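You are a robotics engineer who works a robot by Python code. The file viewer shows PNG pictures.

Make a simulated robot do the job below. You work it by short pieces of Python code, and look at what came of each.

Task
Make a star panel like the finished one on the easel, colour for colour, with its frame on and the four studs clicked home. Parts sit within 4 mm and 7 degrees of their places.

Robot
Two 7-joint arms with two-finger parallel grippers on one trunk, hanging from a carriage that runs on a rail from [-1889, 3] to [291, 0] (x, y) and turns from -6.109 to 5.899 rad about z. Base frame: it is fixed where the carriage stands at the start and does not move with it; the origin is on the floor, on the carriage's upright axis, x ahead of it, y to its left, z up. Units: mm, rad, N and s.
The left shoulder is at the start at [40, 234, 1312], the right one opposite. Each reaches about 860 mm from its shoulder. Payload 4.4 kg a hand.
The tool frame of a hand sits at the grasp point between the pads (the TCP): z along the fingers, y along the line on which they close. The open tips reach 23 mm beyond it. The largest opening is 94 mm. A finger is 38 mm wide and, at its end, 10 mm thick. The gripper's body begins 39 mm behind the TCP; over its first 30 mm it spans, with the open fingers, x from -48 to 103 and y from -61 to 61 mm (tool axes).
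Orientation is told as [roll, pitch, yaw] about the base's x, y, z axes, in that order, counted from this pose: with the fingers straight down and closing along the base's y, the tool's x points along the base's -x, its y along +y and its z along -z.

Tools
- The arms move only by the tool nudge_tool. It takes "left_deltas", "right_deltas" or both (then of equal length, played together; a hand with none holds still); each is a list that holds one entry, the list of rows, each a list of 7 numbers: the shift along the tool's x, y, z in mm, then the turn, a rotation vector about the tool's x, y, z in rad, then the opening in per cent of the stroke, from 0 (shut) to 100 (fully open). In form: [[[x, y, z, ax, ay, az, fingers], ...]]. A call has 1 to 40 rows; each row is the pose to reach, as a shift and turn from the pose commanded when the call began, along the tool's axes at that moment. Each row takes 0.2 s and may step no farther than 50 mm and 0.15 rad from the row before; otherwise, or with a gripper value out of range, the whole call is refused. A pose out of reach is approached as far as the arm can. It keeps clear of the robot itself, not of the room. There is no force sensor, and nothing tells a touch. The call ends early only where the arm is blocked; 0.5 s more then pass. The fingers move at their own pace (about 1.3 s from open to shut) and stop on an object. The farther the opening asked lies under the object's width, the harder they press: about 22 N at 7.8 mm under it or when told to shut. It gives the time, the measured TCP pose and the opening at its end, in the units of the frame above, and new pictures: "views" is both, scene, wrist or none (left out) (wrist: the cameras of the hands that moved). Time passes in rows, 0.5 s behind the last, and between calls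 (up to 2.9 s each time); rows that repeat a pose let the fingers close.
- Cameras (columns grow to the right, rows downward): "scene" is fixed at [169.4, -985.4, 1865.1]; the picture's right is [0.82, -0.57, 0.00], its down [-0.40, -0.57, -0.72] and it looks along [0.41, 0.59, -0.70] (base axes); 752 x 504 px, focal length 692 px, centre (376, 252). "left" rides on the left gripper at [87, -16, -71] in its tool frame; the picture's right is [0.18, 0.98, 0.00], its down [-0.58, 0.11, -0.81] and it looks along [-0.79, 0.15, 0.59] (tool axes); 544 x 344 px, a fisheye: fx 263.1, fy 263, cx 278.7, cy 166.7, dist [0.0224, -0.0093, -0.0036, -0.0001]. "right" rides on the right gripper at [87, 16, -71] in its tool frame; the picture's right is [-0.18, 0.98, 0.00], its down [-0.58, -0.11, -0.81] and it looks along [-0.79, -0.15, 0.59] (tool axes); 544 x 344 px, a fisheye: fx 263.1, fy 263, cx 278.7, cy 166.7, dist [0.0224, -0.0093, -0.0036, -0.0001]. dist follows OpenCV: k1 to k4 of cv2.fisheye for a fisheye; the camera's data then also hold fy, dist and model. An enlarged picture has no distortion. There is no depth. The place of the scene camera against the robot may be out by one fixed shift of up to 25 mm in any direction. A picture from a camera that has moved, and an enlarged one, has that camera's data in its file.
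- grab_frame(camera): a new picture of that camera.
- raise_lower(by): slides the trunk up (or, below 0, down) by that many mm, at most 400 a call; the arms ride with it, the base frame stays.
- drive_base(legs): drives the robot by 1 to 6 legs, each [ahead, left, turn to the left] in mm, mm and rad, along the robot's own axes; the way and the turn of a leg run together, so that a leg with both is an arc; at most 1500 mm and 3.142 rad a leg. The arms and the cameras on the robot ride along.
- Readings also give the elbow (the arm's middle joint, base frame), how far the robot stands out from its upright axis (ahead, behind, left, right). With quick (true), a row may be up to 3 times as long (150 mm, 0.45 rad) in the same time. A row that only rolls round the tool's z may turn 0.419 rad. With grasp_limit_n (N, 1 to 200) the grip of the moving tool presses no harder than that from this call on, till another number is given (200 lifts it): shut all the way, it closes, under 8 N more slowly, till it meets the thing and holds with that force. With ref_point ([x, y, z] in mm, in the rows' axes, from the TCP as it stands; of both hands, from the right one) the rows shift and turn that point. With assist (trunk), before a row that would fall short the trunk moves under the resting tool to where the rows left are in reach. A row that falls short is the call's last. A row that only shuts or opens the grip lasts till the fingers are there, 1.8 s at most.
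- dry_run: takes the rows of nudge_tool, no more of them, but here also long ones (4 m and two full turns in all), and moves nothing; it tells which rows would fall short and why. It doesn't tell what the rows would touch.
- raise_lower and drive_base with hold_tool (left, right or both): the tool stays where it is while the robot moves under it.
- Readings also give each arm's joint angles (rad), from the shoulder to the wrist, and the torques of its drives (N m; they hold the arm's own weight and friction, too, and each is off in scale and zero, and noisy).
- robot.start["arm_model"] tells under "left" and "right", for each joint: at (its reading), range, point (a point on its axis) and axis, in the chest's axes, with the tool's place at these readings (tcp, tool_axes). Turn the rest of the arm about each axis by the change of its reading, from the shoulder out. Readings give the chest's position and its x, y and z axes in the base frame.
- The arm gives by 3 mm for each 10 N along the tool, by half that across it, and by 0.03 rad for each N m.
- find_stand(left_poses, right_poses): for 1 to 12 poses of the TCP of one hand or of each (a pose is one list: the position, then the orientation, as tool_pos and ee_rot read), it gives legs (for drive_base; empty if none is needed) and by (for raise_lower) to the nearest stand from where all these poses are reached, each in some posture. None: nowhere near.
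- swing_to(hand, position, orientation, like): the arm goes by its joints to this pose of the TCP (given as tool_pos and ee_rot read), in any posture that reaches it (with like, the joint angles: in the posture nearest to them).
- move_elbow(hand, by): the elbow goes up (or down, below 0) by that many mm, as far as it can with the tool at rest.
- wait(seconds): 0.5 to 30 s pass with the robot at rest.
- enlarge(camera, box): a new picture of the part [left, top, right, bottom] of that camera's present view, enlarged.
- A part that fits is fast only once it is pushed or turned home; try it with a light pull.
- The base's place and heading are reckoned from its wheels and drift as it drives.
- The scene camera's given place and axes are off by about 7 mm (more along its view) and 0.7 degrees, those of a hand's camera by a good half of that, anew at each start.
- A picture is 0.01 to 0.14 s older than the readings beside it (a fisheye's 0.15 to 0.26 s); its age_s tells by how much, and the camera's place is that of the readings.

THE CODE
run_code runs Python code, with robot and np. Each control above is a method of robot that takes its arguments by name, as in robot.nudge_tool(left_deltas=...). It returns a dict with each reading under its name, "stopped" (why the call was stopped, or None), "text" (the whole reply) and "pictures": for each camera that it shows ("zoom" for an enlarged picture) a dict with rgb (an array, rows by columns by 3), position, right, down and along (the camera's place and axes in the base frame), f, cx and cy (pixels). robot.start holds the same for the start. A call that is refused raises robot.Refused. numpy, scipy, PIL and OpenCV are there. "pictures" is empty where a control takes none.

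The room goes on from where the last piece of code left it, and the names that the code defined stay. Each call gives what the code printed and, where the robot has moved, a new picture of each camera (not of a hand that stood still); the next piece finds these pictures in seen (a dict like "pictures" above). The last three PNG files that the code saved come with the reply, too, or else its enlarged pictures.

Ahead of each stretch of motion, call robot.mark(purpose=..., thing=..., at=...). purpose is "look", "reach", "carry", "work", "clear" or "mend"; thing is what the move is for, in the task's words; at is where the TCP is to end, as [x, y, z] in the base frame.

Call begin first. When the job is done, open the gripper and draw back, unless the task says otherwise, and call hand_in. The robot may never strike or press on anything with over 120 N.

Request:
begin()

```text
The code runs in /workdir/runs/start0.
clock: 0.0
left_tool_pos: [552.6, 113.8, 1132.4]
left_ee_rot: [0.001, 0.0, 0.001]
left_gripper_width: 93.7
left_joint angles: [1.381, 0.501, -1.347, 1.63, 1.41, -1.71, 1.1]
left_joint torques: [17.58, 1.1, 9.0, 0.99, -0.33, 0.0, -0.11]
left_elbow: [377.1, 387.3, 1252.6]
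right_tool_pos: [307.4, -225.5, 1064.8]
right_ee_rot: [-0.001, 0.002, 0.0]
right_gripper_width: 94.1
right_joint angles: [0.611, 0.906, -0.82, 2.51, 1.171, -1.941, 1.311]
right_joint torques: [9.6, 6.37, 5.82, 2.92, -0.01, 0.09, 0.12]
right_elbow: [200.9, -514.5, 1123.1]
trunk travel left (down, up): [-529.0, 241.0]
robot x, y, heading: [1.9, -1.1, 0.003]
stands out: [604.0, 94.0, 462.0, 594.0]
chest position: [-0.2, -0.1, 1312.6]
chest axes: [[1.0, 0.0, 0.0], [0.0, 1.0, 0.0], [0.0, 0.0, 1.0]]
at 0 s; pictures: scene, right, left
```

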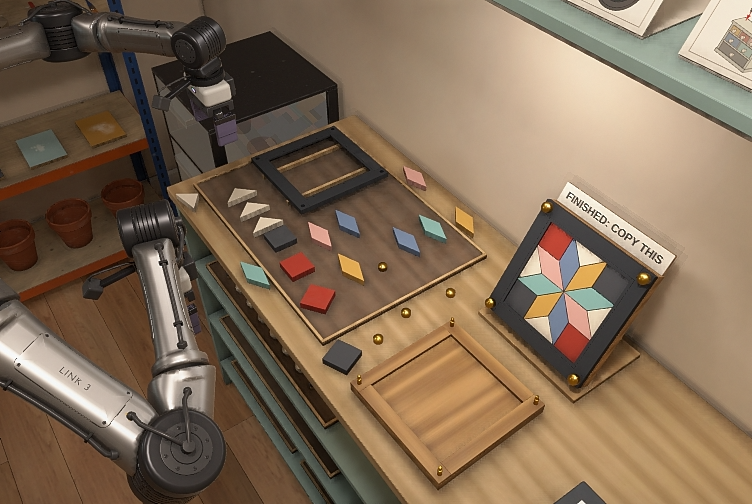

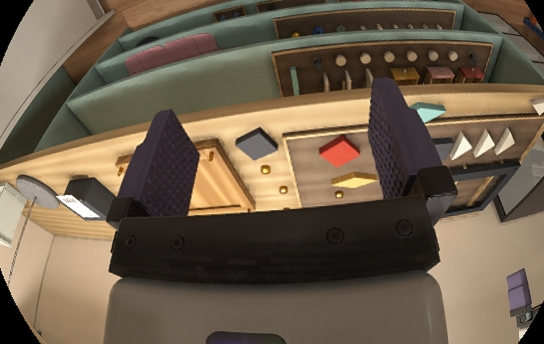

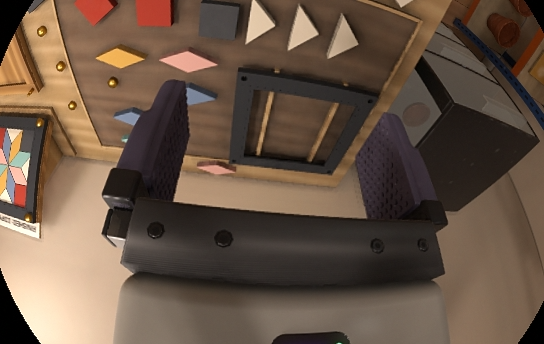

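```python
import numpy as np, cv2
from PIL import Image
print(robot.start.keys())
for k,v in robot.start.items():
    if k not in('pictures','text'): print(k,v)
for c,p in robot.start['pictures'].items():
    print(c,{k:v for k,v in p.items() if k!='rgb'})
def zoom(cam,box,name=None):
    r=robot.enlarge(camera=cam,box=box)
    p=r['pictures']['zoom']
    print(p['rgb'].shape,{k:v for k,v in p.items() if k!='rgb'})
    if name: Image.fromarray(p['rgb']).save(name)
    return p
zm=zoom('scene',[470,170,690,410],'m.png')
zt=zoom('scene',[330,290,560,500],'t.png')
zp=zoom('scene',[160,110,500,390],'p.png')
```

```text
dict_keys(['stopped', 'text', 'clock', 'left_tool_pos', 'left_ee_rot', 'left_gripper_width', 'left_joint angles', 'left_joint torques', 'left_elbow', 'right_tool_pos', 'right_ee_rot', 'right_gripper_width', 'right_joint angles', 'right_joint torques', 'right_elbow', 'trunk travel left (down, up)', 'robot x, y, heading', 'stands out', 'chest position', 'chest axes', 'pictures', 'arm_model'])
stopped None
clock 0.0
left_tool_pos [552.6, 113.8, 1132.4]
left_ee_rot [0.001, 0.0, 0.001]
left_gripper_width 93.7
left_joint angles [1.381, 0.501, -1.347, 1.63, 1.41, -1.71, 1.1]
left_joint torques [17.58, 1.1, 9.0, 0.99, -0.33, 0.0, -0.11]
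left_elbow [377.1, 387.3, 1252.6]
right_tool_pos [307.4, -225.5, 1064.8]
right_ee_rot [-0.001, 0.002, 0.0]
right_gripper_width 94.1
right_joint angles [0.611, 0.906, -0.82, 2.51, 1.171, -1.941, 1.311]
right_joint torques [9.6, 6.37, 5.82, 2.92, -0.01, 0.09, 0.12]
right_elbow [200.9, -514.5, 1123.1]
trunk travel left (down, up) [-529.0, 241.0]
robot x, y, heading [1.9, -1.1, 0.003]
stands out [604.0, 94.0, 462.0, 594.0]
chest position [-0.2, -0.1, 1312.6]
chest axes [[1.0, 0.0, 0.0], [0.0, 1.0, 0.0], [0.0, 0.0, 1.0]]
arm_model {'left': {'at': [1.38021, 0.50161, -1.34757, 1.63031, 1.41058, -1.70972, 1.09991], 'range': [[-1.15192, 2.96706], [-0.40143, 2.56563], [-2.56563, 2.56563], [0.03491, 2.51327], [-2.86234, 2.86234], [-2.00713, 2.00713], [-3.00197, 3.00197]], 'point': [[40.0, 161.4, 0.0], [40.0, 234.4, 0.0], [136.7, 288.4, -18.6], [378.1, 387.7, -58.2], [452.8, 309.2, -48.7], [552.5, 114.0, -18.1], [552.5, 114.0, -73.1]], 'axis': [[0.0, -1.0, 0.0], [0.1894, 0.0, 0.9819], [-0.8609, -0.4808, 0.1661], [-0.0802, -0.1942, -0.9777], [-0.4503, 0.8821, -0.1383], [-0.8907, -0.4547, 0.0002], [0.0003, -0.0001, 1.0]], 'slides': [False, False, False, False, False, False, False], 'tcp': [552.5, 114.0, -180.1], 'tool_axes': [[-1.0, -0.001, 0.0003], [-0.001, 1.0, 0.0001], [-0.0003, 0.0001, -1.0]]}, 'right': {'at': [0.61017, 0.90548, -0.8203, 2.50996, 1.17112, -1.94046, 1.31127], 'range': [[-1.15192, 2.96706], [-0.40143, 2.56563], [-2.56563, 2.56563], [0.03491, 2.51327], [-2.86234, 2.86234], [-2.00713, 2.00713], [-3.00197, 3.00197]], 'point': [[40.0, -161.4, 0.0], [40.0, -234.3, 0.0], [79.7, -322.7, -56.8], [200.2, -514.9, -191.9], [254.1, -424.1, -165.8], [307.1, -224.6, -85.9], [307.0, -224.6, -140.9]], 'axis': [[0.0, -1.0, 0.0], [-0.8195, 0.0, -0.573], [0.3537, -0.7868, -0.5059], [0.2919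, -0.421, 0.8588], [0.2392, 0.9015, 0.3606], [0.9666, -0.2561, -0.0009], [-0.0011, -0.0005, -1.0]], 'slides': [False, False, False, False, False, False, False], 'tcp': [306.9, -224.6, -247.9], 'tool_axes': [[-1.0, -0.0005, 0.0011], [-0.0005, 1.0, -0.0005], [-0.0011, -0.0005, -1.0]]}}
scene {'position': array([ 169.4, -985.4, 1865.1]), 'right': array([ 0.8208, -0.5712,  0.    ]), 'down': array([-0.3988, -0.573 , -0.716 ]), 'along': array([ 0.409 ,  0.5876, -0.6981]), 'f': 692.4, 'cx': 376.0, 'cy': 252.0, 'age_s': 0.091}
right {'position': array([ 221.2, -208.8, 1135.8]), 'right': array([ 0.1852,  0.9827, -0.0017]), 'down': array([ 0.5819, -0.1082,  0.8061]), 'along': array([ 0.7919, -0.1503, -0.5918]), 'f': 263.1, 'cx': 278.7, 'cy': 166.7, 'fy': 263.0, 'dist': array([ 0.0224, -0.0093, -0.0036, -0.0001]), 'model': 'fisheye', 'age_s': 0.192}
left {'position': array([ 467.1,   97.3, 1205. ]), 'right': array([-0.1856,  0.9826, -0.0012]), 'down': array([0.5804, 0.1106, 0.8068]), 'along': array([ 0.793 ,  0.149 , -0.5909]), 'f': 263.1, 'cx': 278.7, 'cy': 166.7, 'fy': 263.0, 'dist': array([ 0.0224, -0.0093, -0.0036, -0.0001]), 'model': 'fisheye', 'age_s': 0.186}
(504, 752, 3) {'position': array([ 169.4, -985.4, 1865.1]), 'right': array([ 0.8208, -0.5712,  0.    ]), 'down': array([-0.3988, -0.573 , -0.716 ]), 'along': array([ 0.409 ,  0.5876, -0.6981]), 'f': 1454.0, 'cx': -37.6, 'cy': 172.2, 'age_s': 0.091}
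(504, 752, 3) {'position': array([ 169.4, -985.4, 1865.1]), 'right': array([ 0.8208, -0.5712,  0.    ]), 'down': array([-0.3988, -0.573 , -0.716 ]), 'along': array([ 0.409 ,  0.5876, -0.6981]), 'f': 1661.7, 'cx': 210.4, 'cy': -91.2, 'age_s': 0.091}
(504, 752, 3) {'position': array([ 169.4, -985.4, 1865.1]), 'right': array([ 0.8208, -0.5712,  0.    ]), 'down': array([-0.3988, -0.573 , -0.716 ]), 'along': array([ 0.409 ,  0.5876, -0.6981]), 'f': 1246.3, 'cx': 458.8, 'cy': 255.6, 'age_s': 0.091}
at 0 s; pictures: m.png, t.png, p.png
```

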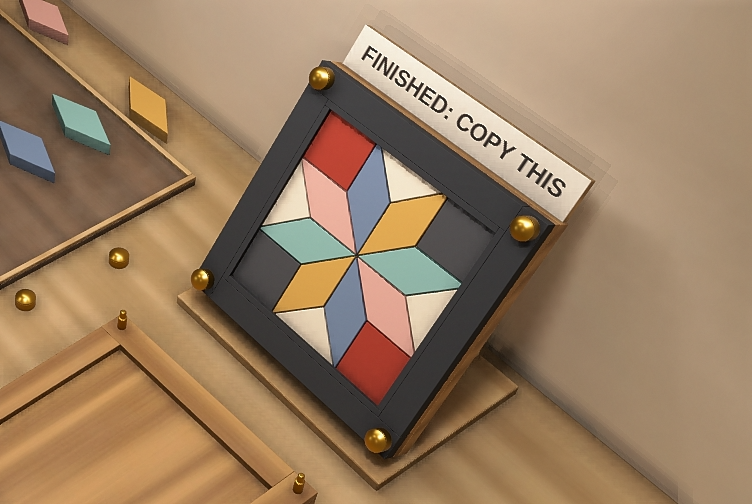

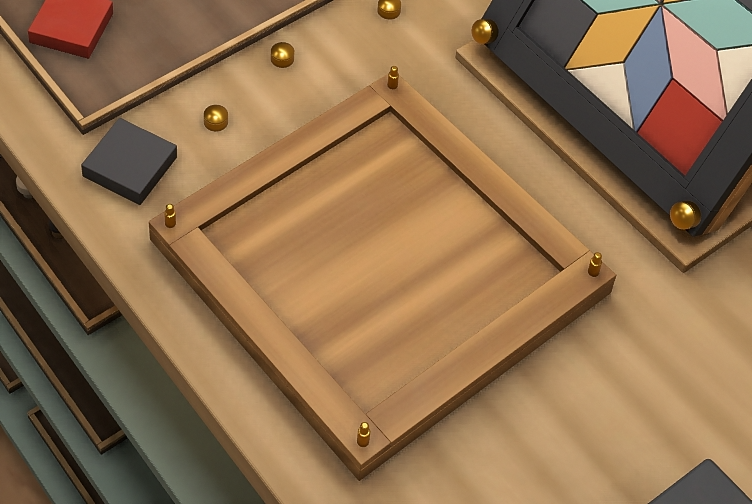

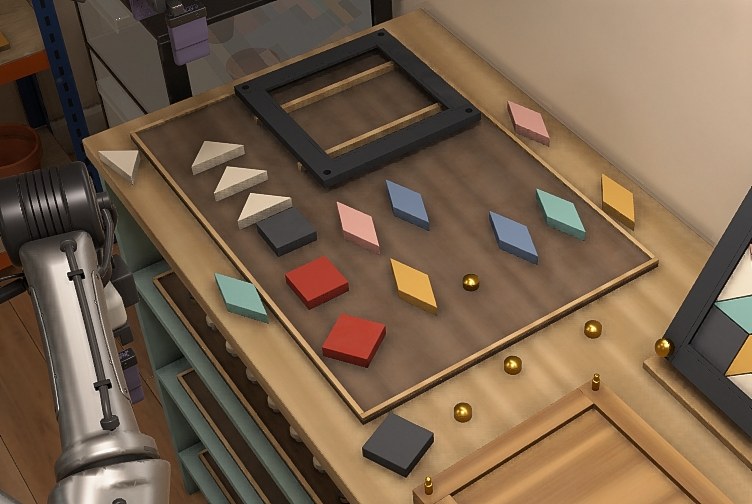

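```python
z1=zoom('scene',[170,165,320,265],'a.png')
z2=zoom('scene',[230,115,400,225],'b.png')
z3=zoom('scene',[230,235,410,355],'c.png')
```

```text
(504, 752, 3) {'position': array([ 169.4, -985.4, 1865.1]), 'right': array([ 0.8208, -0.5712,  0.    ]), 'down': array([-0.3988, -0.573 , -0.716 ]), 'along': array([ 0.409 ,  0.5876, -0.6981]), 'f': 3471.1, 'cx': 1032.7, 'cy': 437.5, 'age_s': 0.091}
(504, 752, 3) {'position': array([ 169.4, -985.4, 1865.1]), 'right': array([ 0.8208, -0.5712,  0.    ]), 'down': array([-0.3988, -0.573 , -0.716 ]), 'along': array([ 0.409 ,  0.5876, -0.6981]), 'f': 3062.7, 'cx': 645.8, 'cy': 614.7, 'age_s': 0.091}
(504, 752, 3) {'position': array([ 169.4, -985.4, 1865.1]), 'right': array([ 0.8208, -0.5712,  0.    ]), 'down': array([-0.3988, -0.573 , -0.716 ]), 'along': array([ 0.409 ,  0.5876, -0.6981]), 'f': 2892.5, 'cx': 610.0, 'cy': 72.4, 'age_s': 0.091}
at 0 s; pictures: a.png, b.png, c.png
```

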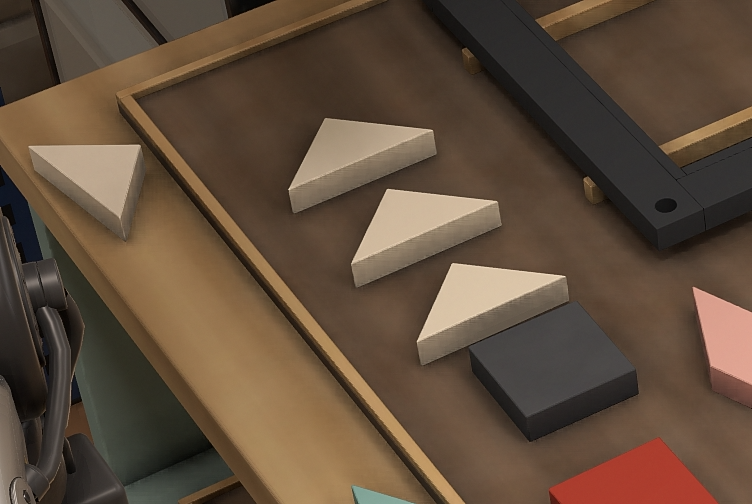

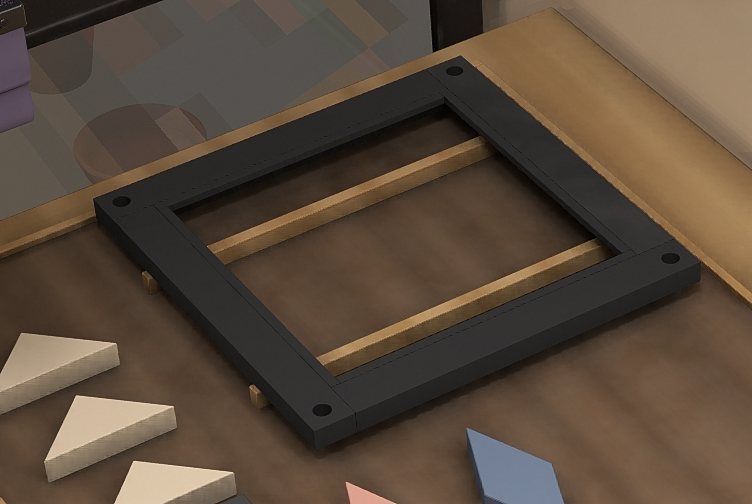

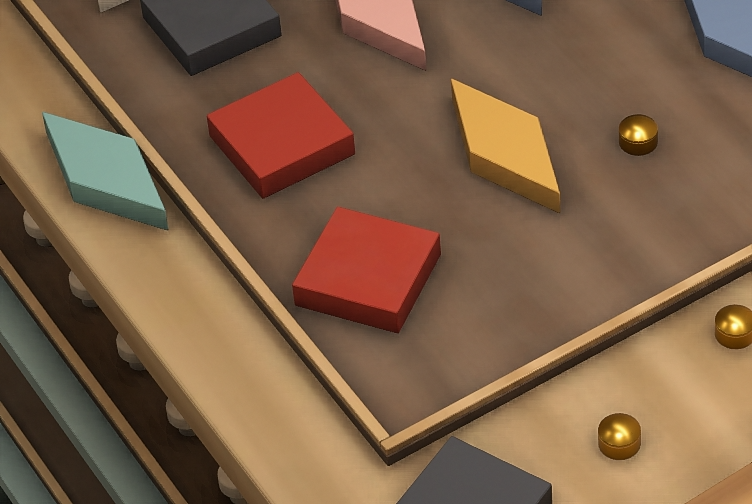

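```python
l1=zoom('left',[20,0,280,172],'a.png')
l2=zoom('left',[200,0,440,180],'b.png')
r1=zoom('right',[180,100,400,240],'c.png')
```

```text
(544, 544, 3) {'position': array([ 467.1,   97.3, 1205. ]), 'right': array([-0.1856,  0.9826, -0.0012]), 'down': array([0.5804, 0.1106, 0.8068]), 'along': array([ 0.793 ,  0.149 , -0.5909]), 'f': 250.2, 'cx': 536.3, 'cy': 536.3, 'age_s': 0.186}
(544, 544, 3) {'position': array([ 467.1,   97.3, 1205. ]), 'right': array([-0.1856,  0.9826, -0.0012]), 'down': array([0.5804, 0.1106, 0.8068]), 'along': array([ 0.793 ,  0.149 , -0.5909]), 'f': 458.9, 'cx': 163.3, 'cy': 455.3, 'age_s': 0.186}
(544, 544, 3) {'position': array([ 221.2, -208.8, 1135.8]), 'right': array([ 0.1852,  0.9827, -0.0017]), 'down': array([ 0.5819, -0.1082,  0.8061]), 'along': array([ 0.7919, -0.1503, -0.5918]), 'f': 597.2, 'cx': 240.4, 'cy': 263.1, 'age_s': 0.192}
at 0 s; pictures: a.png, b.png, c.png
```

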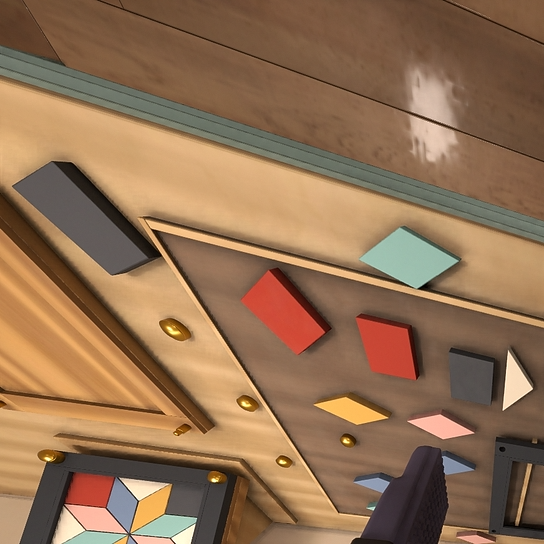

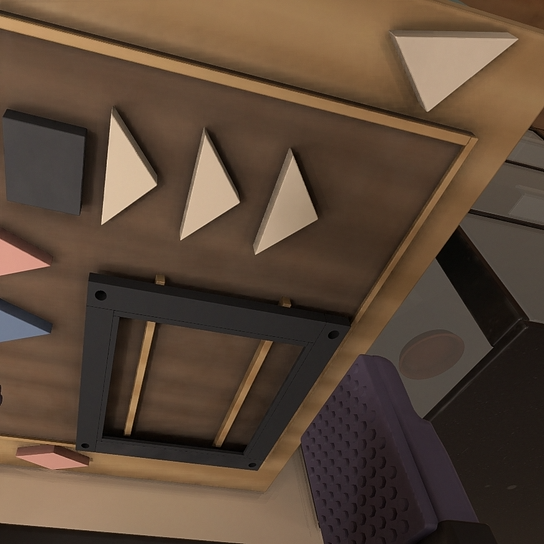

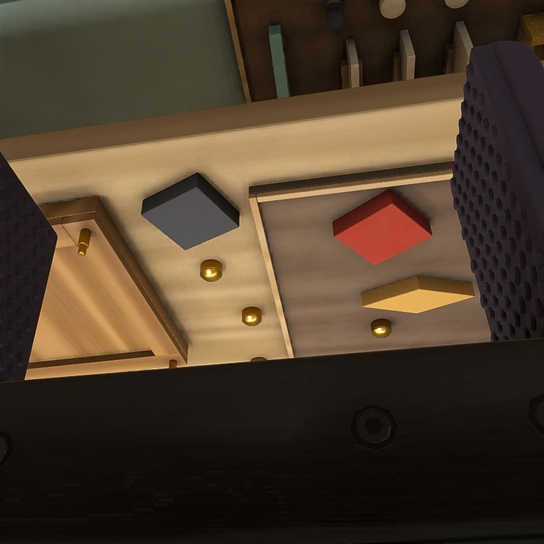

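```python
def ray(p,u,v):
    if p.get('model')=='fisheye':
        K=np.array([[p['f'],0,p['cx']],[0,p['fy'],p['cy']],[0,0,1.]])
        xd=(u-p['cx'])/p['f']; yd=(v-p['cy'])/p['fy']; td=np.hypot(xd,yd); th=td; k=p['dist']
        for i in range(20):
            th-= (th*(1+k[0]*th**2+k[1]*th**4+k[2]*th**6+k[3]*th**8)-td)/(1+3*k[0]*th**2+5*k[1]*th**4+7*k[2]*th**6+9*k[3]*th**8)
        s=np.sin(th)/max(td,1e-9)
        d=xd*s*p['right']+yd*s*p['down']+np.cos(th)*p['along']
    else:
        d=(u-p['cx'])/p['f']*p['right']+(v-p['cy'])/p['f']*p['down']+p['along']
    return np.array(p['position']),d/np.linalg.norm(d)
def onz(p,u,v,z):
    o,d=ray(p,u,v); return o+d*(z-o[2])/d[2]
def tri(obs):
    A=np.zeros((3,3));b=np.zeros(3);R=[]
    for p,u,v in obs:
        o,d=ray(p,u,v);M=np.eye(3)-np.outer(d,d);A+=M;b+=M@o;R.append((M,o))
    x=np.linalg.solve(A,b)
    return x.round(1),[round(float(np.linalg.norm(M@(x-o))),1) for M,o in R]
def proj(p,X):
    X=np.atleast_2d(X)-p['position']
    x=X@p['right'];y=X@p['down'];z=X@p['along']
    if p.get('model')=='fisheye':
        r=np.hypot(x,y);th=np.arctan2(r,z);k=p['dist']
        td=th*(1+k[0]*th**2+k[1]*th**4+k[2]*th**6+k[3]*th**8)
        return np.c_[p['cx']+p['f']*td*x/r,p['cy']+p['fy']*td*y/r]
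    return np.c_[p['cx']+p['f']*x/z,p['cy']+p['f']*y/z]
print('tri tips')
print(tri([(z1,325,118),(l2,318,217)]))
print(tri([(z1,387,189),(l2,240,202)]))
print(tri([(z1,453,263),(l2,158,183)]))
print(tri([(z1,289,189),(l2,290,149)]))
print(tri([(z1,433,129),(l2,254,254)]))
print('frame holes')
print(tri([(z2,322,410),(l2,100,295)]))
print(tri([(z2,121,202),(l2,333,335)]))
print(tri([(z2,670,258),(l2,86,446)]))
print(tri([(z2,454,71),(l2,253,465)]))
print('stud')
print(tri([(z3,638,134),(l1,348,440),(r1,381,328)]))
print(tri([(z3,638,134),(r1,381,328)]))
print(tri([(l1,348,440),(r1,381,328)]))
print(tri([(z3,619,435),(l1,175,329),(r1,211,270)]))
print(tri([(l1,175,329),(r1,211,270)]))
```

```text
tri tips
(array([625.9, 254.3, 829.7]), [0.5, 0.5])
(array([624.9, 187.8, 832.7]), [0.8, 0.8])
(array([623.5, 122.2, 834.7]), [0.3, 0.3])
(array([584.8, 210.9, 834.5]), [1.4, 1.4])
(array([662.2, 212.5, 834.8]), [1.2, 1.2])
frame holes
(array([715.7,  86.9, 850.2]), [1.5, 1.5])
(array([719.8, 312.3, 844.3]), [3.6, 3.6])
(array([931.8,  85.7, 854.7]), [2.7, 2.7])
(array([932.1, 304.3, 853.6]), [3.7, 3.7])
stud
(array([ 759. , -164.6,  834.5]), [2.0, 1.3, 2.8])
(array([ 756.7, -166.3,  836.9]), [2.0, 2.0])
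(array([ 762.6, -166.6,  831. ]), [0.9, 0.9])
(array([ 642. , -312.4,  828.1]), [3.8, 1.2, 3.4])
(array([ 643.1, -315.5,  824.2]), [0.4, 0.4])
at 0 s; pictures: none, as the robot has not moved
```

```python
import pickle
def zq(cam,box):
    return robot.enlarge(camera=cam,box=[int(b) for b in box])['pictures']['zoom']
def mosaic(x0,y0,x1,y1,S=5):
    # scene mosaic at S-times scale
    W,H=150,100
    out=np.zeros(((y1-y0)*S,(x1-x0)*S,3),np.uint8)
    base=None
    for yy in range(y0,y1,H-6):
        for xx in range(x0,x1,W-6):
            bx=[min(xx,752-W),min(yy,504-H)];bx+= [bx[0]+W,bx[1]+H]
            p=zq('scene',bx)
            F=692.4*S; cx=(376-x0)*S; cy=(252-y0)*S
            s=F/p['f']
            M=np.array([[s,0,cx-s*p['cx']],[0,s,cy-s*p['cy']]])
            M2=M.copy(); M2[:,2]+= (s-1)*0.5
            w=cv2.warpAffine(p['rgb'],M2,(out.shape[1],out.shape[0]),flags=cv2.INTER_LINEAR)
            m=np.zeros(p['rgb'].shape[:2],np.uint8);m[3:-3,3:-3]=1
            m=cv2.warpAffine(m,M2,(out.shape[1],out.shape[0]),flags=cv2.INTER_NEAREST)>0
            out[m]=w[m]; base=p
    q=dict(base);q.update(rgb=out,f=F,cx=cx,cy=cy)
    return q
M0=mosaic(160,110,690,500)
def rect(p,z,x0,x1,y0,y1,s=2,grid=0):
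    # top view: rows = -x (far at top), cols = -y (left = +y)
    xs=np.arange(x1,x0,-1/s);ys=np.arange(y1,y0,-1/s)
    X,Y=np.meshgrid(xs,ys,indexing='ij')
    uv=proj(p,np.c_[X.ravel(),Y.ravel(),np.full(X.size,z)]).reshape(X.shape+(2,)).astype(np.float32)
    im=cv2.remap(p['rgb'],uv[...,0]-0.5,uv[...,1]-0.5,cv2.INTER_LINEAR)
    if grid:
        for x in np.arange(np.ceil(x0/grid)*grid,x1,grid):
            r=int((x1-x)*s); cv2.line(im,(0,r),(10,r),(255,255,255),1); cv2.putText(im,str(int(x)),(12,r+4),0,0.4,(255,255,255),1)
        for y in np.arange(np.ceil(y0/grid)*grid,y1,grid):
            c=int((y1-y)*s); cv2.line(im,(c,0),(c,10),(255,255,255),1); cv2.putText(im,str(int(y)),(c-12,22),0,0.4,(255,255,255),1)
    return im
def save(im,n): Image.fromarray(im).save(n)
save(rect(M0,833,450,1100,-750,400,1.4,50),'a.png')
pickle.dump(M0,open('M0.pkl','wb'))
```

```text
at 0 s; pictures: a.png
```

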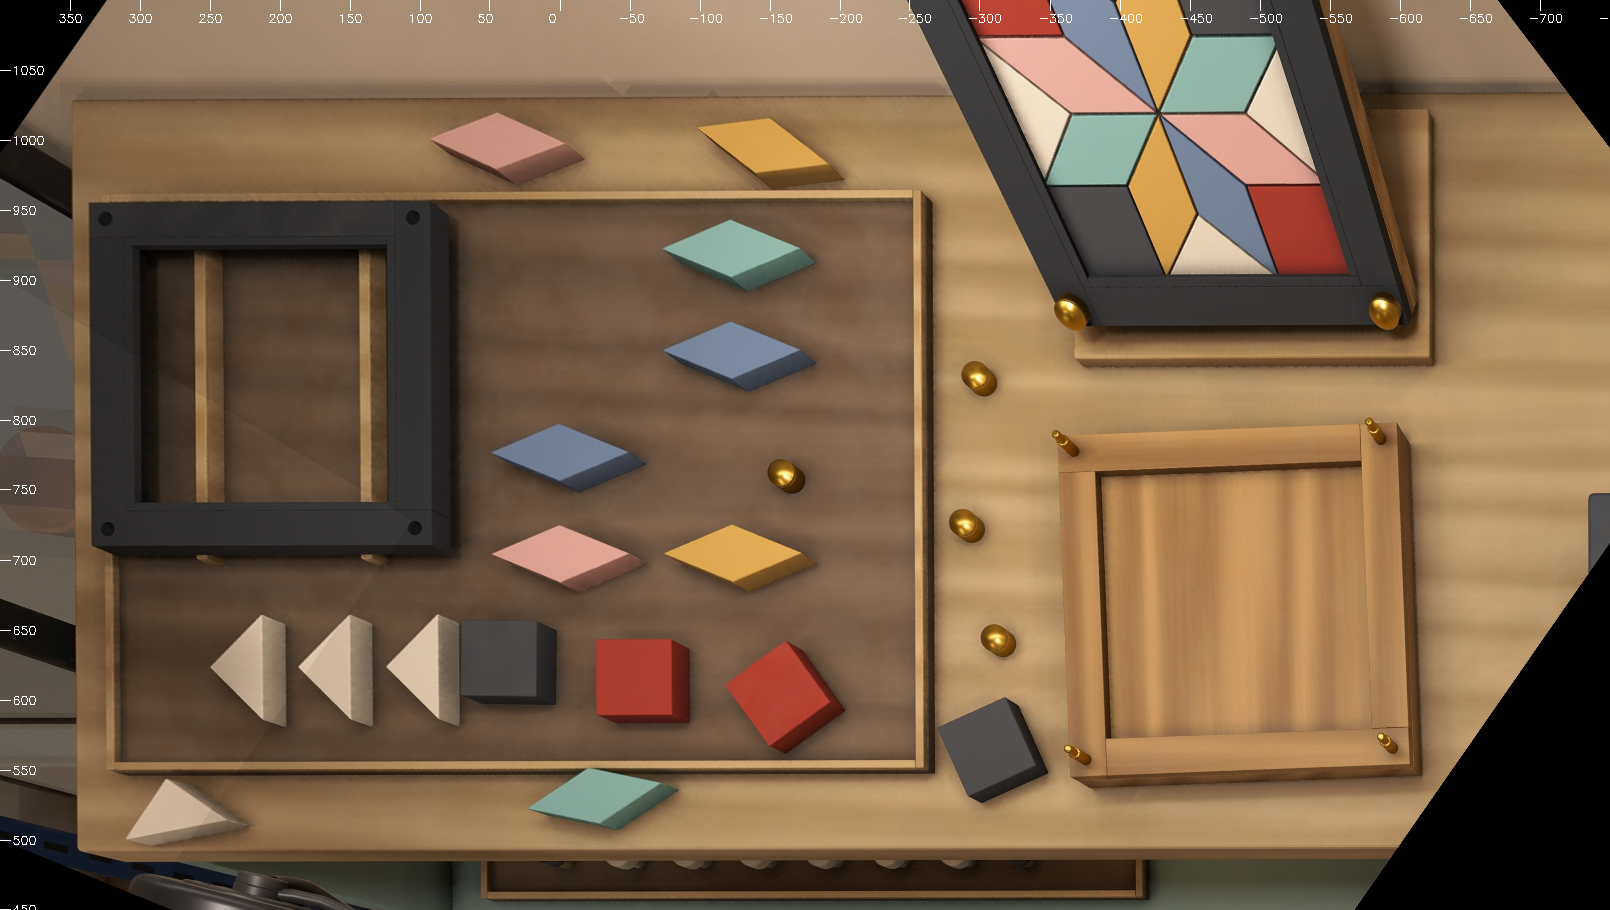

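```python
a=zoom('scene',[495,210,630,370]);save(a['rgb'],'a.png')
# homography of model by its studs' inner opening corners
def sc2m(u,v,p=zm): # zoom px -> mosaic px
    s=M0['f']/p['f']; return [(u-p['cx'])*s+M0['cx'],(v-p['cy'])*s+M0['cy']]
src=np.float32([sc2m(330,109),sc2m(494,233),sc2m(381,407),sc2m(230,275)])
dst=np.float32([[150,150],[850,150],[850,850],[150,850]])
H=cv2.getPerspectiveTransform(src,dst)
save(cv2.warpPerspective(M0['rgb'],H,(1000,1000)),'a.png')
b=zoom('scene',[340,345,430,405]);save(b['rgb'],'b.png')
c=zoom('scene',[470,365,560,425]);save(c['rgb'],'c.png')
```

```text
(504, 752, 3) {'position': array([ 169.4, -985.4, 1865.1]), 'right': array([ 0.8208, -0.5712,  0.    ]), 'down': array([-0.3988, -0.573 , -0.716 ]), 'along': array([ 0.409 ,  0.5876, -0.6981]), 'f': 2180.9, 'cx': -211.5, 'cy': 132.3, 'age_s': 0.091}
(504, 752, 3) {'position': array([ 169.4, -985.4, 1865.1]), 'right': array([ 0.8208, -0.5712,  0.    ]), 'down': array([-0.3988, -0.573 , -0.716 ]), 'along': array([ 0.409 ,  0.5876, -0.6981]), 'f': 5785.1, 'cx': 300.8, 'cy': -775.7, 'age_s': 0.091}
(504, 752, 3) {'position': array([ 169.4, -985.4, 1865.1]), 'right': array([ 0.8208, -0.5712,  0.    ]), 'down': array([-0.3988, -0.573 , -0.716 ]), 'along': array([ 0.409 ,  0.5876, -0.6981]), 'f': 5785.1, 'cx': -785.4, 'cy': -942.8, 'age_s': 0.091}
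at 0 s; pictures: a.png, b.png, c.png
```

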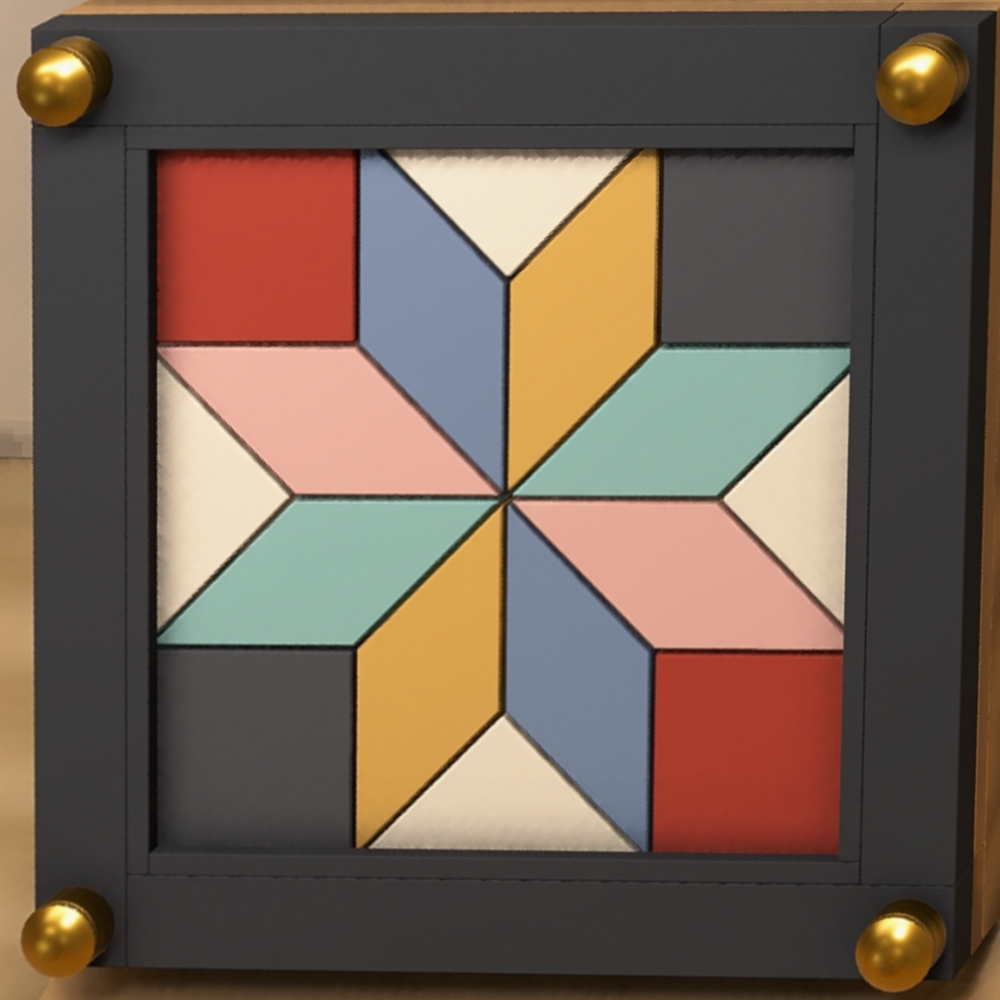

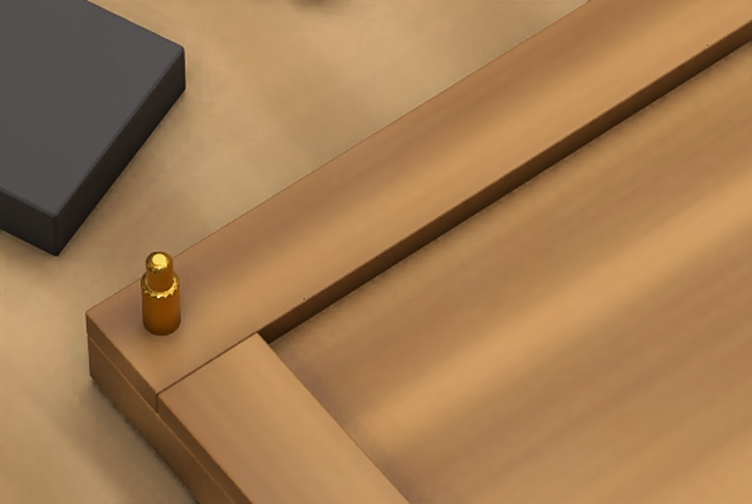

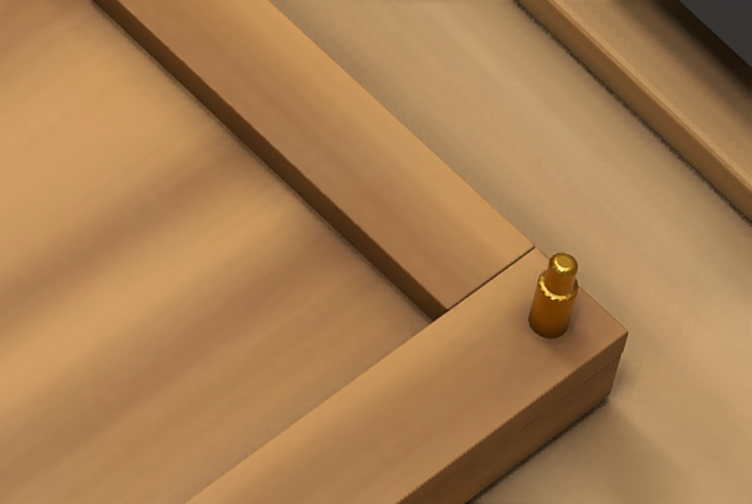

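```python
a=zoom('scene',[330,90,510,260]);save(a['rgb'],'a.png')
b=zoom('scene',[452,0,752,200]);save(b['rgb'],'b.png')
c=zoom('left',[60,100,400,230]);save(c['rgb'],'c.png')
```

```text
(504, 752, 3) {'position': array([ 169.4, -985.4, 1865.1]), 'right': array([ 0.8208, -0.5712,  0.    ]), 'down': array([-0.3988, -0.573 , -0.716 ]), 'along': array([ 0.409 ,  0.5876, -0.6981]), 'f': 2052.7, 'cx': 245.6, 'cy': 480.3, 'age_s': 0.091}
(504, 752, 3) {'position': array([ 169.4, -985.4, 1865.1]), 'right': array([ 0.8208, -0.5712,  0.    ]), 'down': array([-0.3988, -0.573 , -0.716 ]), 'along': array([ 0.409 ,  0.5876, -0.6981]), 'f': 1735.5, 'cx': -190.5, 'cy': 631.7, 'age_s': 0.091}
(544, 544, 3) {'position': array([ 467.1,   97.3, 1205. ]), 'right': array([-0.1856,  0.9826, -0.0012]), 'down': array([0.5804, 0.1106, 0.8068]), 'along': array([ 0.793 ,  0.149 , -0.5909]), 'f': 336.3, 'cx': 373.8, 'cy': 274.9, 'age_s': 0.186}
at 0 s; pictures: a.png, b.png, c.png
```

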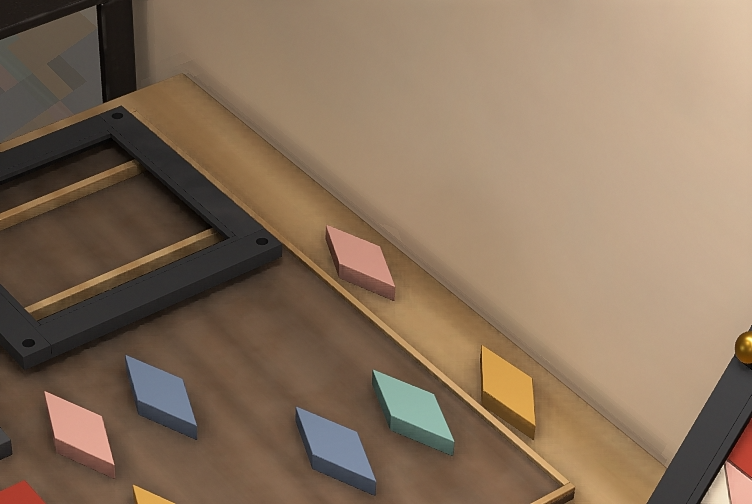

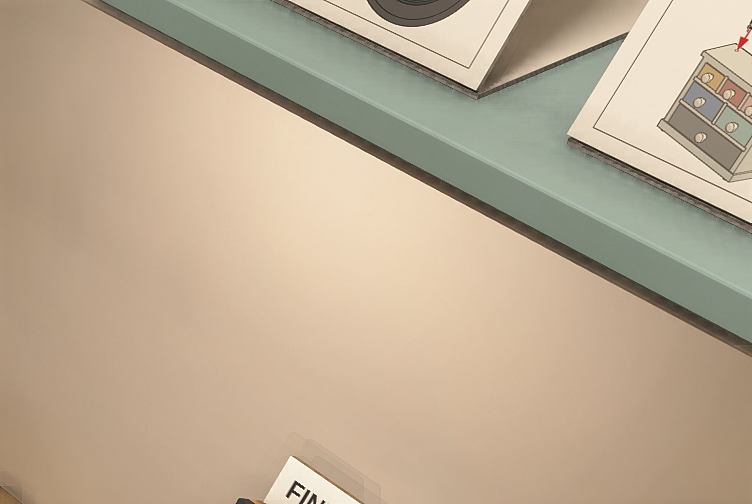

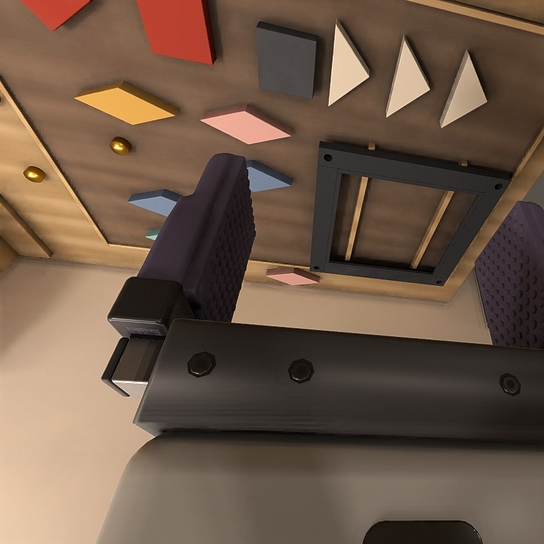

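```python
a=zoom('scene',[150,20,280,150]);save(a['rgb'],'a.png')
b=zoom('left',[300,60,544,300]);save(b['rgb'],'b.png')
c=zoom('right',[0,130,160,344]);save(c['rgb'],'c.png')
```

```text
(504, 752, 3) {'position': array([ 169.4, -985.4, 1865.1]), 'right': array([ 0.8208, -0.5712,  0.    ]), 'down': array([-0.3988, -0.573 , -0.716 ]), 'along': array([ 0.409 ,  0.5876, -0.6981]), 'f': 2684.2, 'cx': 1000.2, 'cy': 899.4, 'age_s': 0.091}
(544, 544, 3) {'position': array([ 467.1,   97.3, 1205. ]), 'right': array([-0.1856,  0.9826, -0.0012]), 'down': array([0.5804, 0.1106, 0.8068]), 'along': array([ 0.793 ,  0.149 , -0.5909]), 'f': 191.5, 'cx': 133.2, 'cy': 133.2, 'age_s': 0.186}
(544, 544, 3) {'position': array([ 221.2, -208.8, 1135.8]), 'right': array([ 0.1852,  0.9827, -0.0017]), 'down': array([ 0.5819, -0.1082,  0.8061]), 'along': array([ 0.7919, -0.1503, -0.5918]), 'f': 228.8, 'cx': 490.5, 'cy': 53.2, 'age_s': 0.192}
at 0 s; pictures: a.png, b.png, c.png
```

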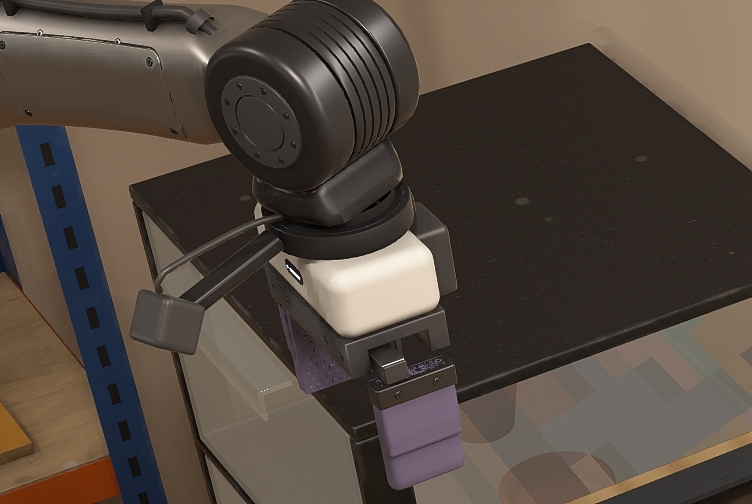

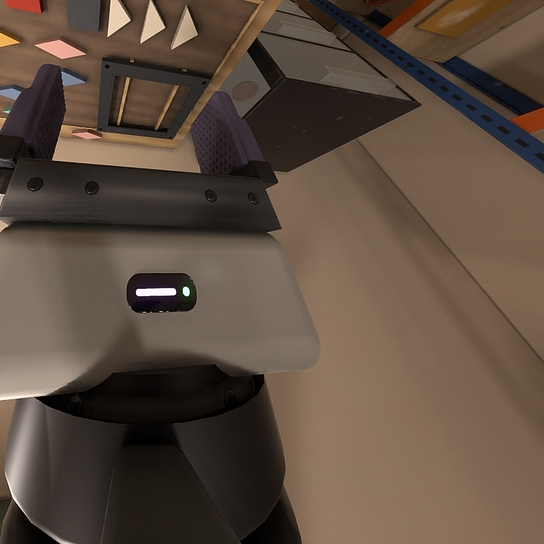

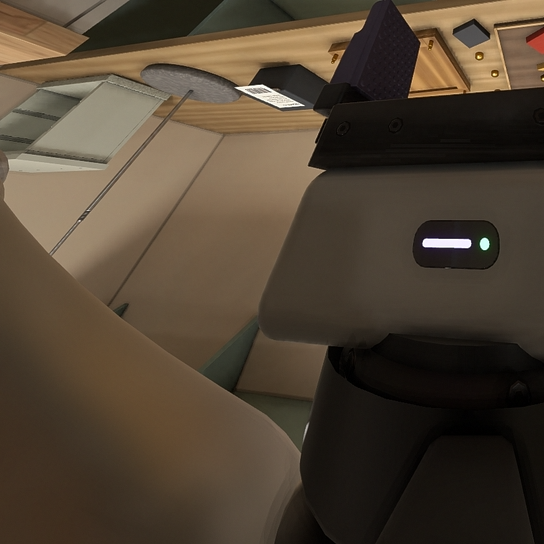

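```python
wl=b
for uv in [(357,140),(450,252),(540,360)]:
    o,d=ray(wl,*uv);print(o,d,np.degrees(np.arctan2(d[1],d[0])))
wr=c
for uv in [(223,133),(130,262)]:
    o,d=ray(wr,*uv);print(o,d,np.degrees(np.arctan2(d[1],d[0])))
a=zoom('scene',[80,0,380,160]);save(np.clip(a['rgb']*1.6,0,255).astype(np.uint8),'a.png')
b=zoom('right',[400,80,544,300]);save(np.clip(b['rgb']*1.6,0,255).astype(np.uint8),'b.png')
c=zoom('left',[0,100,160,344]);save(np.clip(c['rgb']*1.2,0,255).astype(np.uint8),'c.png')
```

```text
[ 467.1   97.3 1205. ] [ 0.38784345  0.8457878  -0.3663611 ] 65.36575987180814
[ 467.1   97.3 1205. ] [ 0.41673198  0.90788989 -0.04550162] 65.34432883931132
[ 467.1   97.3 1205. ] [0.41303354 0.90024709 0.13768979] 65.35433370527173
[ 221.2 -208.8 1135.8] [ 0.49339216 -0.84751338 -0.19566617] -59.793557061139566
[ 221.2 -208.8 1135.8] [ 0.49637164 -0.86524024  0.07053032] -60.1579378257707
(504, 752, 3) {'position': array([ 169.4, -985.4, 1865.1]), 'right': array([ 0.8208, -0.5712,  0.    ]), 'down': array([-0.3988, -0.573 , -0.716 ]), 'along': array([ 0.409 ,  0.5876, -0.6981]), 'f': 1735.5, 'cx': 742.0, 'cy': 631.7, 'age_s': 0.091}
(544, 544, 3) {'position': array([ 221.2, -208.8, 1135.8]), 'right': array([ 0.1852,  0.9827, -0.0017]), 'down': array([ 0.5819, -0.1082,  0.8061]), 'along': array([ 0.7919, -0.1503, -0.5918]), 'f': 202.3, 'cx': 110.0, 'cy': 110.0, 'age_s': 0.192}
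(544, 544, 3) {'position': array([ 467.1,   97.3, 1205. ]), 'right': array([-0.1856,  0.9826, -0.0012]), 'down': array([0.5804, 0.1106, 0.8068]), 'along': array([ 0.793 ,  0.149 , -0.5909]), 'f': 210.7, 'cx': 451.8, 'cy': 91.8, 'age_s': 0.186}
at 0 s; pictures: a.png, b.png, c.png
```

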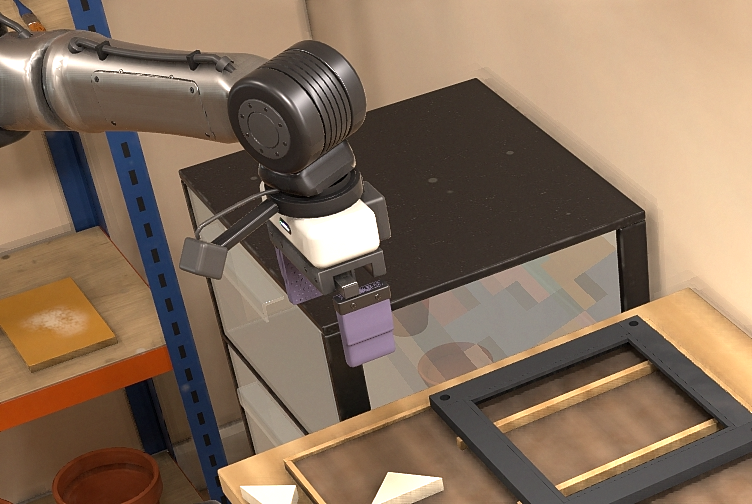

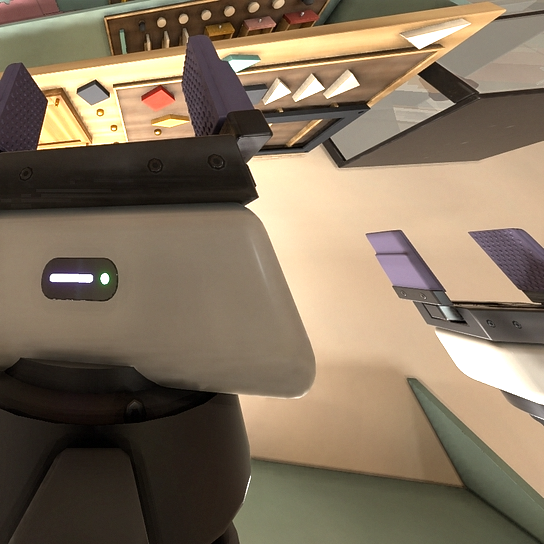

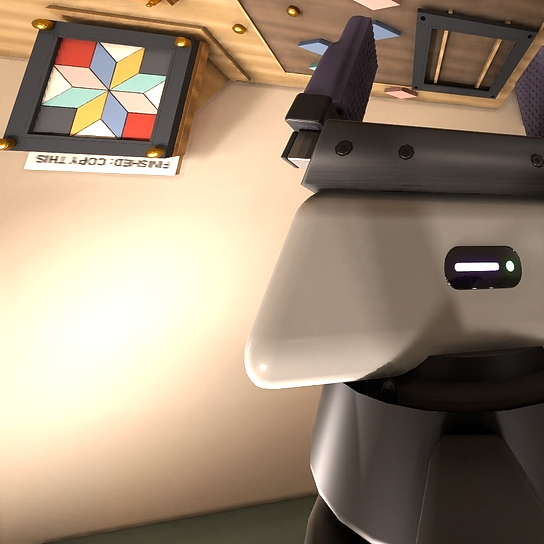

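```python
o1,d1=ray(a,309,20);o2,d2=ray(wl,450,252)
t=np.linalg.solve(np.c_[d1[:2],-d2[:2]],(o2-o1)[:2]);print('corner',o1+d1*t[0])
# shelf/wall junction: line along y, from right and left cams
o1,d1=ray(b,350,473);o2,d2=ray(c,200,509)
t=np.linalg.solve(np.c_[d1[[0,2]],-d2[[0,2]]],(o2-o1)[[0,2]]);print('shelf',o1+d1*t[0],o2+d2*t[1])
print(onz(a,688,288,818), onz(a,218,470,818))
```

```text
corner [ 996.59977461 1250.86516594  795.6729654 ]
shelf [1109.06635382  145.94962245 1504.04110936] [1109.06635382 -141.88342381 1504.04110936]
[1039.82622364  367.65498378  818.        ] [498.316301   363.63178938 818.        ]
at 0 s; pictures: none, as the robot has not moved
```

```python
from scipy.spatial.transform import Rotation as Rot
from scipy.optimize import least_squares
AM=robot.start['arm_model']
R0=np.diag([-1.,1,-1])
def rpy2R(r): return Rot.from_euler('xyz',r).as_matrix()@R0
def R2rpy(R): return Rot.from_matrix(R@R0.T).as_euler('xyz')
def Rz(a): c,s=np.cos(a),np.sin(a); return np.array([[c,-s,0],[s,c,0],[0,0,1.]])
def rod(w,t):
    K=np.array([[0,-w[2],w[1]],[w[2],0,-w[0]],[-w[1],w[0],0]]);return np.eye(3)+np.sin(t)*K+(1-np.cos(t))*K@K
def fk(q,arm='right'):
    m=AM[arm];R=np.eye(3);t=np.zeros(3);pts=[];axs=[]
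    for i in range(7):
        w=np.array(m['axis'][i]);w=w/np.linalg.norm(w);p=np.array(m['point'][i])
        pts.append(R@p+t);axs.append(R@w)
        Ri=rod(w,q[i]-m['at'][i]);t=R@(p-Ri@p)+t;R=R@Ri
    return R@np.array(m['tcp'])+t,R@np.array(m['tool_axes']).T,np.array(pts),np.array(axs)
def ik(P,R,q0,arm='right',it=60):
    rg=np.array(AM[arm]['range']);q=np.array(q0,float);mid=rg.mean(1);hw=(rg[:,1]-rg[:,0])/2
    for k in range(it):
        p,r,pts,ax=fk(q,arm)
        e=np.r_[(P-p)/300,Rot.from_matrix(R@r.T).as_rotvec()]
        J=np.r_[np.cross(ax,p-pts).T/300,ax.T]
        Ji=J.T@np.linalg.inv(J@J.T+1e-4*np.eye(6))
        g=-((q-mid)/hw)**7*0.3 if k<it-10 else np.zeros(7)
        dq=Ji@e+(np.eye(7)-Ji@J)@g
        dq*=min(1,0.3/max(1e-9,np.abs(dq).max()));q=np.clip(q+dq,rg[:,0],rg[:,1])
    p,r,pts,ax=fk(q,arm)
    err=np.linalg.norm(P-p)+300*np.linalg.norm(Rot.from_matrix(R@r.T).as_rotvec())
    return q,err,np.minimum(q-rg[:,0],rg[:,1]-q),pts
D=np.radians
poses={'pinkW':(1005,43,-67),'yelW':(1000,-140,-67),'teal':(922,-122,-67),'blue':(773,0,67),'tealN':(530,-30,-67),'tealN2':(530,-30,67),'tri4':(515,275,90),'tri1':(622,225,0),'red':(612,-55,0),'char':(570,-305,25),
'frameN':(722,200,90),'frameR':(830,105,0),'t0':(665,-485,0),'t90':(730,-485,90),'t-90':(600,-485,-90),'pinFR':(780,-588,0),'pinNL':(555,-380,0)}
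q0=np.array(robot.start['right_joint angles'])
for X,h,Z in [(291,0.3,1312),(291,0.5,1312),(291,0.7,1312),(291,0.5,1380),(291,0.5,1250),(230,0.6,1312)]:
    out=[]
    for n,(x,y,ps) in poses.items():
        P=Rz(-h)@(np.array([x,y,855.])-[X,0,Z]);R=Rz(-h)@rpy2R([0,0,D(ps)])
        q,e,mg,pts=ik(P,R,q0)
        out.append(f"{n}:{'X%d'%e if e>1 else '%.2f(%d)'%(mg.min(),mg.argmin()+1)}")
    print(X,h,Z,' '.join(out))
```

```text
291 0.3 1312 pinkW:X26 yelW:0.65(6) teal:0.59(6) blue:0.65(6) tealN:0.13(6) tealN2:0.30(4) tri4:0.19(2) tri1:0.39(2) red:0.38(4) char:0.24(4) frameN:0.47(2) frameR:0.63(6) t0:0.70(4) t90:0.86(4) t-90:0.46(7) pinFR:1.16(6) pinNL:0.31(4)
291 0.5 1312 pinkW:0.64(6) yelW:0.65(6) teal:0.62(6) blue:0.67(6) tealN:0.18(6) tealN2:0.21(4) tri4:0.36(2) tri1:0.53(6) red:0.28(4) char:0.21(4) frameN:0.64(6) frameR:0.62(6) t0:0.68(4) t90:0.82(4) t-90:0.15(3) pinFR:0.52(5) pinNL:0.30(4)
291 0.7 1312 pinkW:0.61(6) yelW:0.74(6) teal:0.72(6) blue:0.57(4) tealN:0.14(4) tealN2:0.14(4) tri4:0.54(2) tri1:0.51(6) red:0.20(4) char:0.21(4) frameN:0.64(6) frameR:0.64(6) t0:0.18(3) t90:0.82(3) t-90:X9 pinFR:0.79(1) pinNL:0.33(4)
291 0.5 1380 pinkW:X12 yelW:0.76(4) teal:0.70(6) blue:0.75(6) tealN:0.40(6) tealN2:0.42(4) tri4:0.34(2) tri1:0.54(2) red:0.48(4) char:0.41(4) frameN:0.64(2) frameR:0.69(6) t0:0.86(4) t90:1.00(4) t-90:X616 pinFR:0.79(5) pinNL:0.49(4)
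291 0.5 1250 pinkW:0.54(6) yelW:0.59(6) teal:0.57(6) blue:0.57(4) tealN:X19 tealN2:0.05(4) tri4:0.36(2) tri1:0.53(6) red:0.13(4) char:0.04(4) frameN:0.61(6) frameR:0.60(6) t0:0.54(4) t90:0.68(4) t-90:0.43(3) pinFR:0.71(5) pinNL:0.14(4)
230 0.6 1312 pinkW:X14 yelW:0.70(6) teal:0.67(6) blue:0.71(6) tealN:0.18(6) tealN2:0.24(4) tri4:0.52(2) tri1:0.56(6) red:0.34(4) char:0.29(4) frameN:0.66(6) frameR:0.64(6) t0:0.47(1) t90:0.85(5) t-90:0.28(3) pinFR:0.25(5) pinNL:0.38(4)
at 0 s; pictures: none, as the robot has not moved
```

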